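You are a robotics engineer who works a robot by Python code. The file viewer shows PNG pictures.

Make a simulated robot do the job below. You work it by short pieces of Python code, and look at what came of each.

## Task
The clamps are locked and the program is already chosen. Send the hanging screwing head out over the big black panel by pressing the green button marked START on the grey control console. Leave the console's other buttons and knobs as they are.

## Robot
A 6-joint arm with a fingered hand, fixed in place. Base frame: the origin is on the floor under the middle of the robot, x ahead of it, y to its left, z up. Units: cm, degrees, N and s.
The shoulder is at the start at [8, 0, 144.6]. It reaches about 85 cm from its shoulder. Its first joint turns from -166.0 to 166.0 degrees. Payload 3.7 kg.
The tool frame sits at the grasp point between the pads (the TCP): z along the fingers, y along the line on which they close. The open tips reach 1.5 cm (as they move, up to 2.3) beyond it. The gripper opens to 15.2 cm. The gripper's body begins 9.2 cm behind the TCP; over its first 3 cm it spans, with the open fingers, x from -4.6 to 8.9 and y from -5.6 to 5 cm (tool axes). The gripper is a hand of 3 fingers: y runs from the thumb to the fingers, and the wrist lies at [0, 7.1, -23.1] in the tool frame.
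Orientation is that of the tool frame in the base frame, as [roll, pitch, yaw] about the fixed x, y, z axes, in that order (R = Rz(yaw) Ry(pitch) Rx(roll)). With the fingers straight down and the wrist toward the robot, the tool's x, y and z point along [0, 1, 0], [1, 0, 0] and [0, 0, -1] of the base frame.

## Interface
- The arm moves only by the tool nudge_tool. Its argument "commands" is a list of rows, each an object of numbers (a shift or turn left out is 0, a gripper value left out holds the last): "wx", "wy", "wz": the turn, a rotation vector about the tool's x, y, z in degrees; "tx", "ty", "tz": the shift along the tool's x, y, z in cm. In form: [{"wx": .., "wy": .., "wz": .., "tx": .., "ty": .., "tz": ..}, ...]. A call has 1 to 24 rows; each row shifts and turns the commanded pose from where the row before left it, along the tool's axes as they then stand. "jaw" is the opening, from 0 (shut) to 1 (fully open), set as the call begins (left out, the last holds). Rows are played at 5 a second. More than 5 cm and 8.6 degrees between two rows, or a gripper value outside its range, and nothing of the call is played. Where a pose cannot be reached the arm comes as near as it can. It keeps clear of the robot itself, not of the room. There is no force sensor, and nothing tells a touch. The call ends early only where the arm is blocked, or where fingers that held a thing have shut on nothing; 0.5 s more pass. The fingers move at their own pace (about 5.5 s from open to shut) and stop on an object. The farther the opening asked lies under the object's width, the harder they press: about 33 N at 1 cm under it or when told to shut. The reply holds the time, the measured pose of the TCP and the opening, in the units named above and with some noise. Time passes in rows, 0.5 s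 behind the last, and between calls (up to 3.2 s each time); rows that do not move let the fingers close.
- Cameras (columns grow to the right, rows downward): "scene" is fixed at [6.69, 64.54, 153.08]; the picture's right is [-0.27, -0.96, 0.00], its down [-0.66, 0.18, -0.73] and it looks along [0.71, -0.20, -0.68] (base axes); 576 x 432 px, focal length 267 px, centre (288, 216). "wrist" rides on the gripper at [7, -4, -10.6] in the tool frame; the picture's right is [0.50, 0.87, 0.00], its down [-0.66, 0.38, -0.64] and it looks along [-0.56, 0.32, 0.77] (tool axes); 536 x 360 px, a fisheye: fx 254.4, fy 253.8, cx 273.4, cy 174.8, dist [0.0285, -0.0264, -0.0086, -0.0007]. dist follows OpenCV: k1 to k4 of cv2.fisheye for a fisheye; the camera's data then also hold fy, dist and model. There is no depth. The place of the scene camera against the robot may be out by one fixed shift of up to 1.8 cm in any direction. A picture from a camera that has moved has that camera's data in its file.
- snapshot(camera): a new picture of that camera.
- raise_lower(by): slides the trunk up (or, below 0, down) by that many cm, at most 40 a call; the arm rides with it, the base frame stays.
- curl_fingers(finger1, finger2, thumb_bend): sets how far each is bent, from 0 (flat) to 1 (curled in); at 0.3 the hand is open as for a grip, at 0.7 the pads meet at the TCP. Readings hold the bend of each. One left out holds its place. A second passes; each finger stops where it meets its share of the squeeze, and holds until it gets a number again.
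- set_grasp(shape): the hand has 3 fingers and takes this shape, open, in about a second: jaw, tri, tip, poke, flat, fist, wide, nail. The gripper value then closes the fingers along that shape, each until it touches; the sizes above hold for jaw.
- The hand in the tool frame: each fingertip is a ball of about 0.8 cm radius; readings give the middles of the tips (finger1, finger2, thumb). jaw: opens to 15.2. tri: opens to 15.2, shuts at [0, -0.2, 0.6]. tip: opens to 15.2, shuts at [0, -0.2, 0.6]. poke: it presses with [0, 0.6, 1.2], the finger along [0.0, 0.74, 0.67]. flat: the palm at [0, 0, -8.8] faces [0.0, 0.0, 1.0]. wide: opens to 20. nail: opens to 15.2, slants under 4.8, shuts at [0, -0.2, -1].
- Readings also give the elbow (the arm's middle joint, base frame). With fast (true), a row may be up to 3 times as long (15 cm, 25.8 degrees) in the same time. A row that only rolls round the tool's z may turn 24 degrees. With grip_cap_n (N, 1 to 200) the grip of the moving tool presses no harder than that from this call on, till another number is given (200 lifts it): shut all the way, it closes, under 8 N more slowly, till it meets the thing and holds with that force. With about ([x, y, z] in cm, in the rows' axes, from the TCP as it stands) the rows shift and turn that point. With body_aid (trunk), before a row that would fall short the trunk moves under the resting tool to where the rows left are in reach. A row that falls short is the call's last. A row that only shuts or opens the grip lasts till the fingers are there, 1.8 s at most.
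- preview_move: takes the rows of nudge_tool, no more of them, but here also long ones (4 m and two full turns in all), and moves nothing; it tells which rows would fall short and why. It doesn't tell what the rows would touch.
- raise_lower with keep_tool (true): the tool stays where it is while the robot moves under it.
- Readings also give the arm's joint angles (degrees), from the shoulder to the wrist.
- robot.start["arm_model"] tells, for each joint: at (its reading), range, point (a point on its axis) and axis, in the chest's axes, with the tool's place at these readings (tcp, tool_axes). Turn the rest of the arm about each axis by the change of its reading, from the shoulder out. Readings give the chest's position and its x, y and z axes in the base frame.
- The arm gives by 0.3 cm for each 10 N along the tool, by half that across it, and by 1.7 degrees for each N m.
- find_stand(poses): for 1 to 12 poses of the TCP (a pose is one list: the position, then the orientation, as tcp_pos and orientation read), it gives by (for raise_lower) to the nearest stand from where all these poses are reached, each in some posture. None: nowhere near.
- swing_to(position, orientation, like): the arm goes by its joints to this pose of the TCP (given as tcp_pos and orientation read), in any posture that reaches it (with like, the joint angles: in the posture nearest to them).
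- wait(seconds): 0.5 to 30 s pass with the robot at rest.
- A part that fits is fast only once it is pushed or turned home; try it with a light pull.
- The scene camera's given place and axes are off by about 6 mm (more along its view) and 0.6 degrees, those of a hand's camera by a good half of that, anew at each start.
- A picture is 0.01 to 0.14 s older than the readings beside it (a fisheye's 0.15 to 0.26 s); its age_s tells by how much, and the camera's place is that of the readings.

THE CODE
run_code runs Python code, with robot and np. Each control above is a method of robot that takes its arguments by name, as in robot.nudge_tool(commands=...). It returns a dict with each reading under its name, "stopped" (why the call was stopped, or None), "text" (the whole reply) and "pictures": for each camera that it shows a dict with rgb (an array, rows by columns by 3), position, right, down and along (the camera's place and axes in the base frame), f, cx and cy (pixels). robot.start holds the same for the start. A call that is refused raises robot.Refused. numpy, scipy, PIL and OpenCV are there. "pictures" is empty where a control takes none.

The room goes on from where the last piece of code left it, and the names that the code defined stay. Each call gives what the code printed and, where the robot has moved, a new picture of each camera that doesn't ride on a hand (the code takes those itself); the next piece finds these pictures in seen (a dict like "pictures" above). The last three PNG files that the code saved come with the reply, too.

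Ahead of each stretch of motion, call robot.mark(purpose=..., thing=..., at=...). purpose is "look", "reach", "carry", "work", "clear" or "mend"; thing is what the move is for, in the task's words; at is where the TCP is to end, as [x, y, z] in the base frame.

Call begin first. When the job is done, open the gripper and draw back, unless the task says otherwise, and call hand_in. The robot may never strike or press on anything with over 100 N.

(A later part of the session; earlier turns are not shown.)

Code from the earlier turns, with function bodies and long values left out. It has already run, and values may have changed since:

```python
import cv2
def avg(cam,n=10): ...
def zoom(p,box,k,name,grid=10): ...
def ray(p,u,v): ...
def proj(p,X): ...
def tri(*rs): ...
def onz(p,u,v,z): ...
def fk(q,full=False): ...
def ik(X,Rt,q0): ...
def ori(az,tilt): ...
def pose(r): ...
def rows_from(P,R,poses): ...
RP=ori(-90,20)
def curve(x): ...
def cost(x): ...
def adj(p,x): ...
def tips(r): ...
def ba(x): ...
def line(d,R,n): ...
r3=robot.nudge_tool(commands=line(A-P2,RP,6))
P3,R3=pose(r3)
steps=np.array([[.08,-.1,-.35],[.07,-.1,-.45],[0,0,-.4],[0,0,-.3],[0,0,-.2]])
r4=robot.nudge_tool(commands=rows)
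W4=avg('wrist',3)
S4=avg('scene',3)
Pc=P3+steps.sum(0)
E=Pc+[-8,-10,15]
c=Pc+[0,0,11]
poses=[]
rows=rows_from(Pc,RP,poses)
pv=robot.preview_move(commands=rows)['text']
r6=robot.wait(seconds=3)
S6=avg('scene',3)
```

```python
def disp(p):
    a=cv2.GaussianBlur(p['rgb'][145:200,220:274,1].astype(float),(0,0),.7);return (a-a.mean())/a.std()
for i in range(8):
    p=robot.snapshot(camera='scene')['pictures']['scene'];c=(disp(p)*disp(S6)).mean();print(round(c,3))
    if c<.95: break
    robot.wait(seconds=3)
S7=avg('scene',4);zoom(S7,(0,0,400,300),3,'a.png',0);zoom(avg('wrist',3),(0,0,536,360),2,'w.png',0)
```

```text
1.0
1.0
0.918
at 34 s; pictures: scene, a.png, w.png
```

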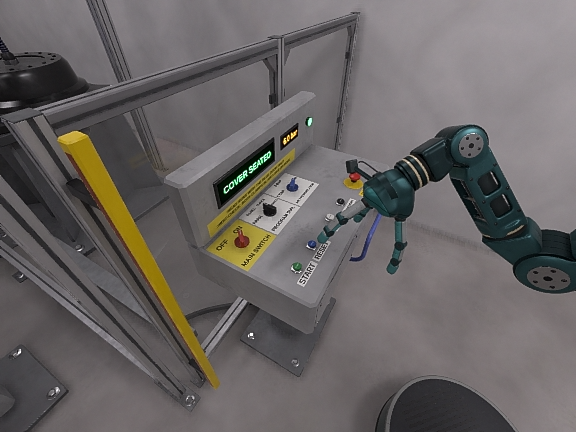

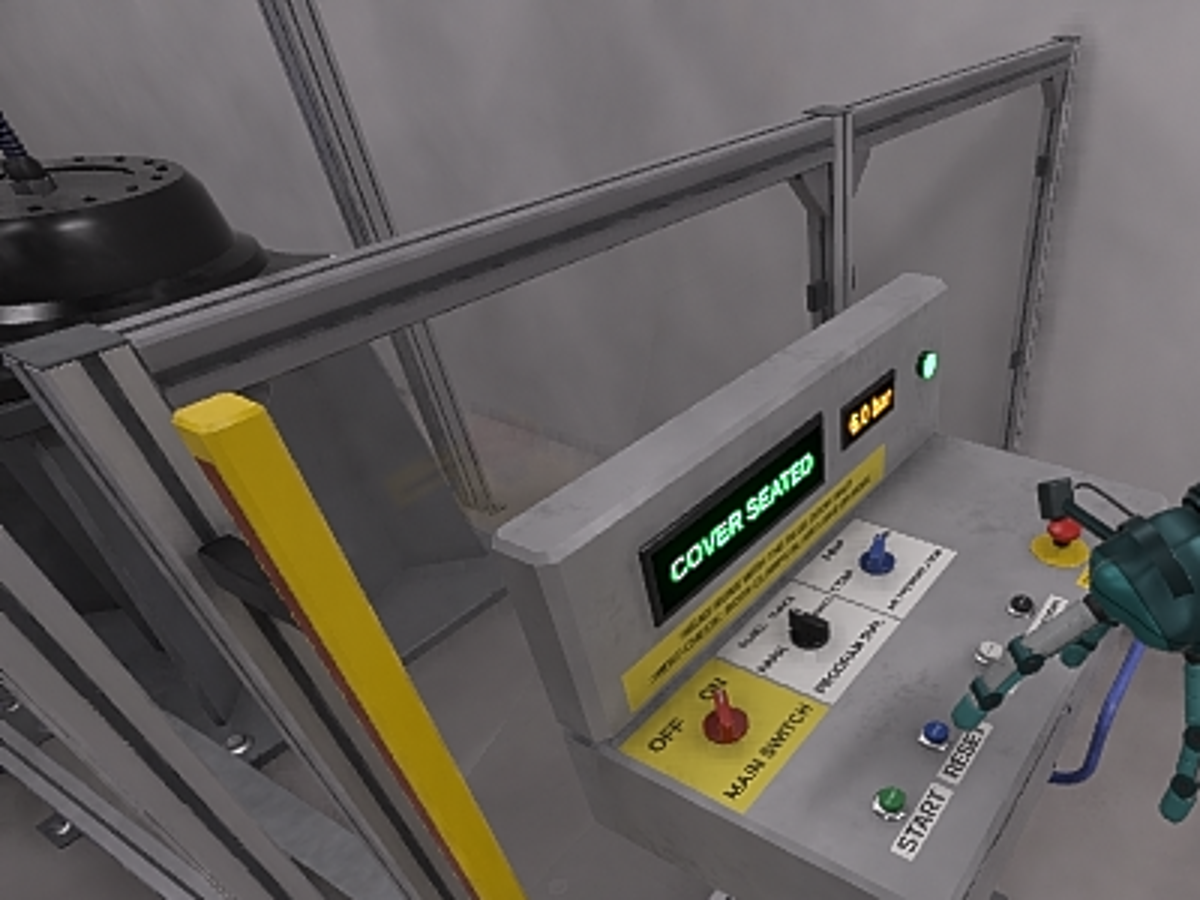

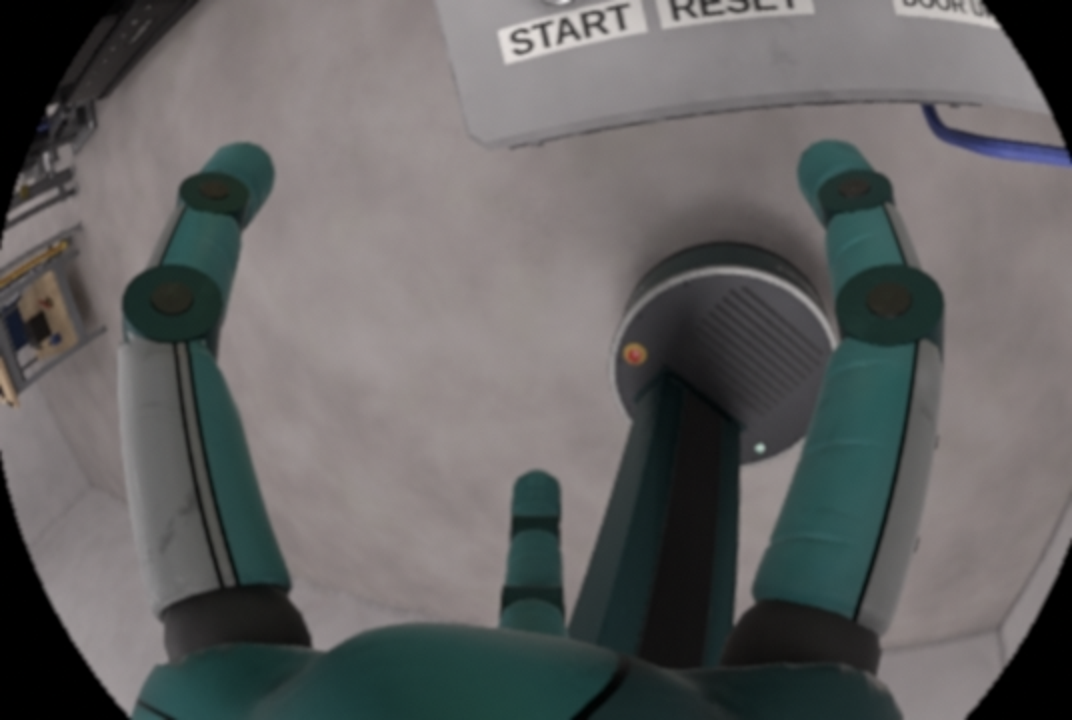

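Request:
hand_in()

```text
Handed in.
```

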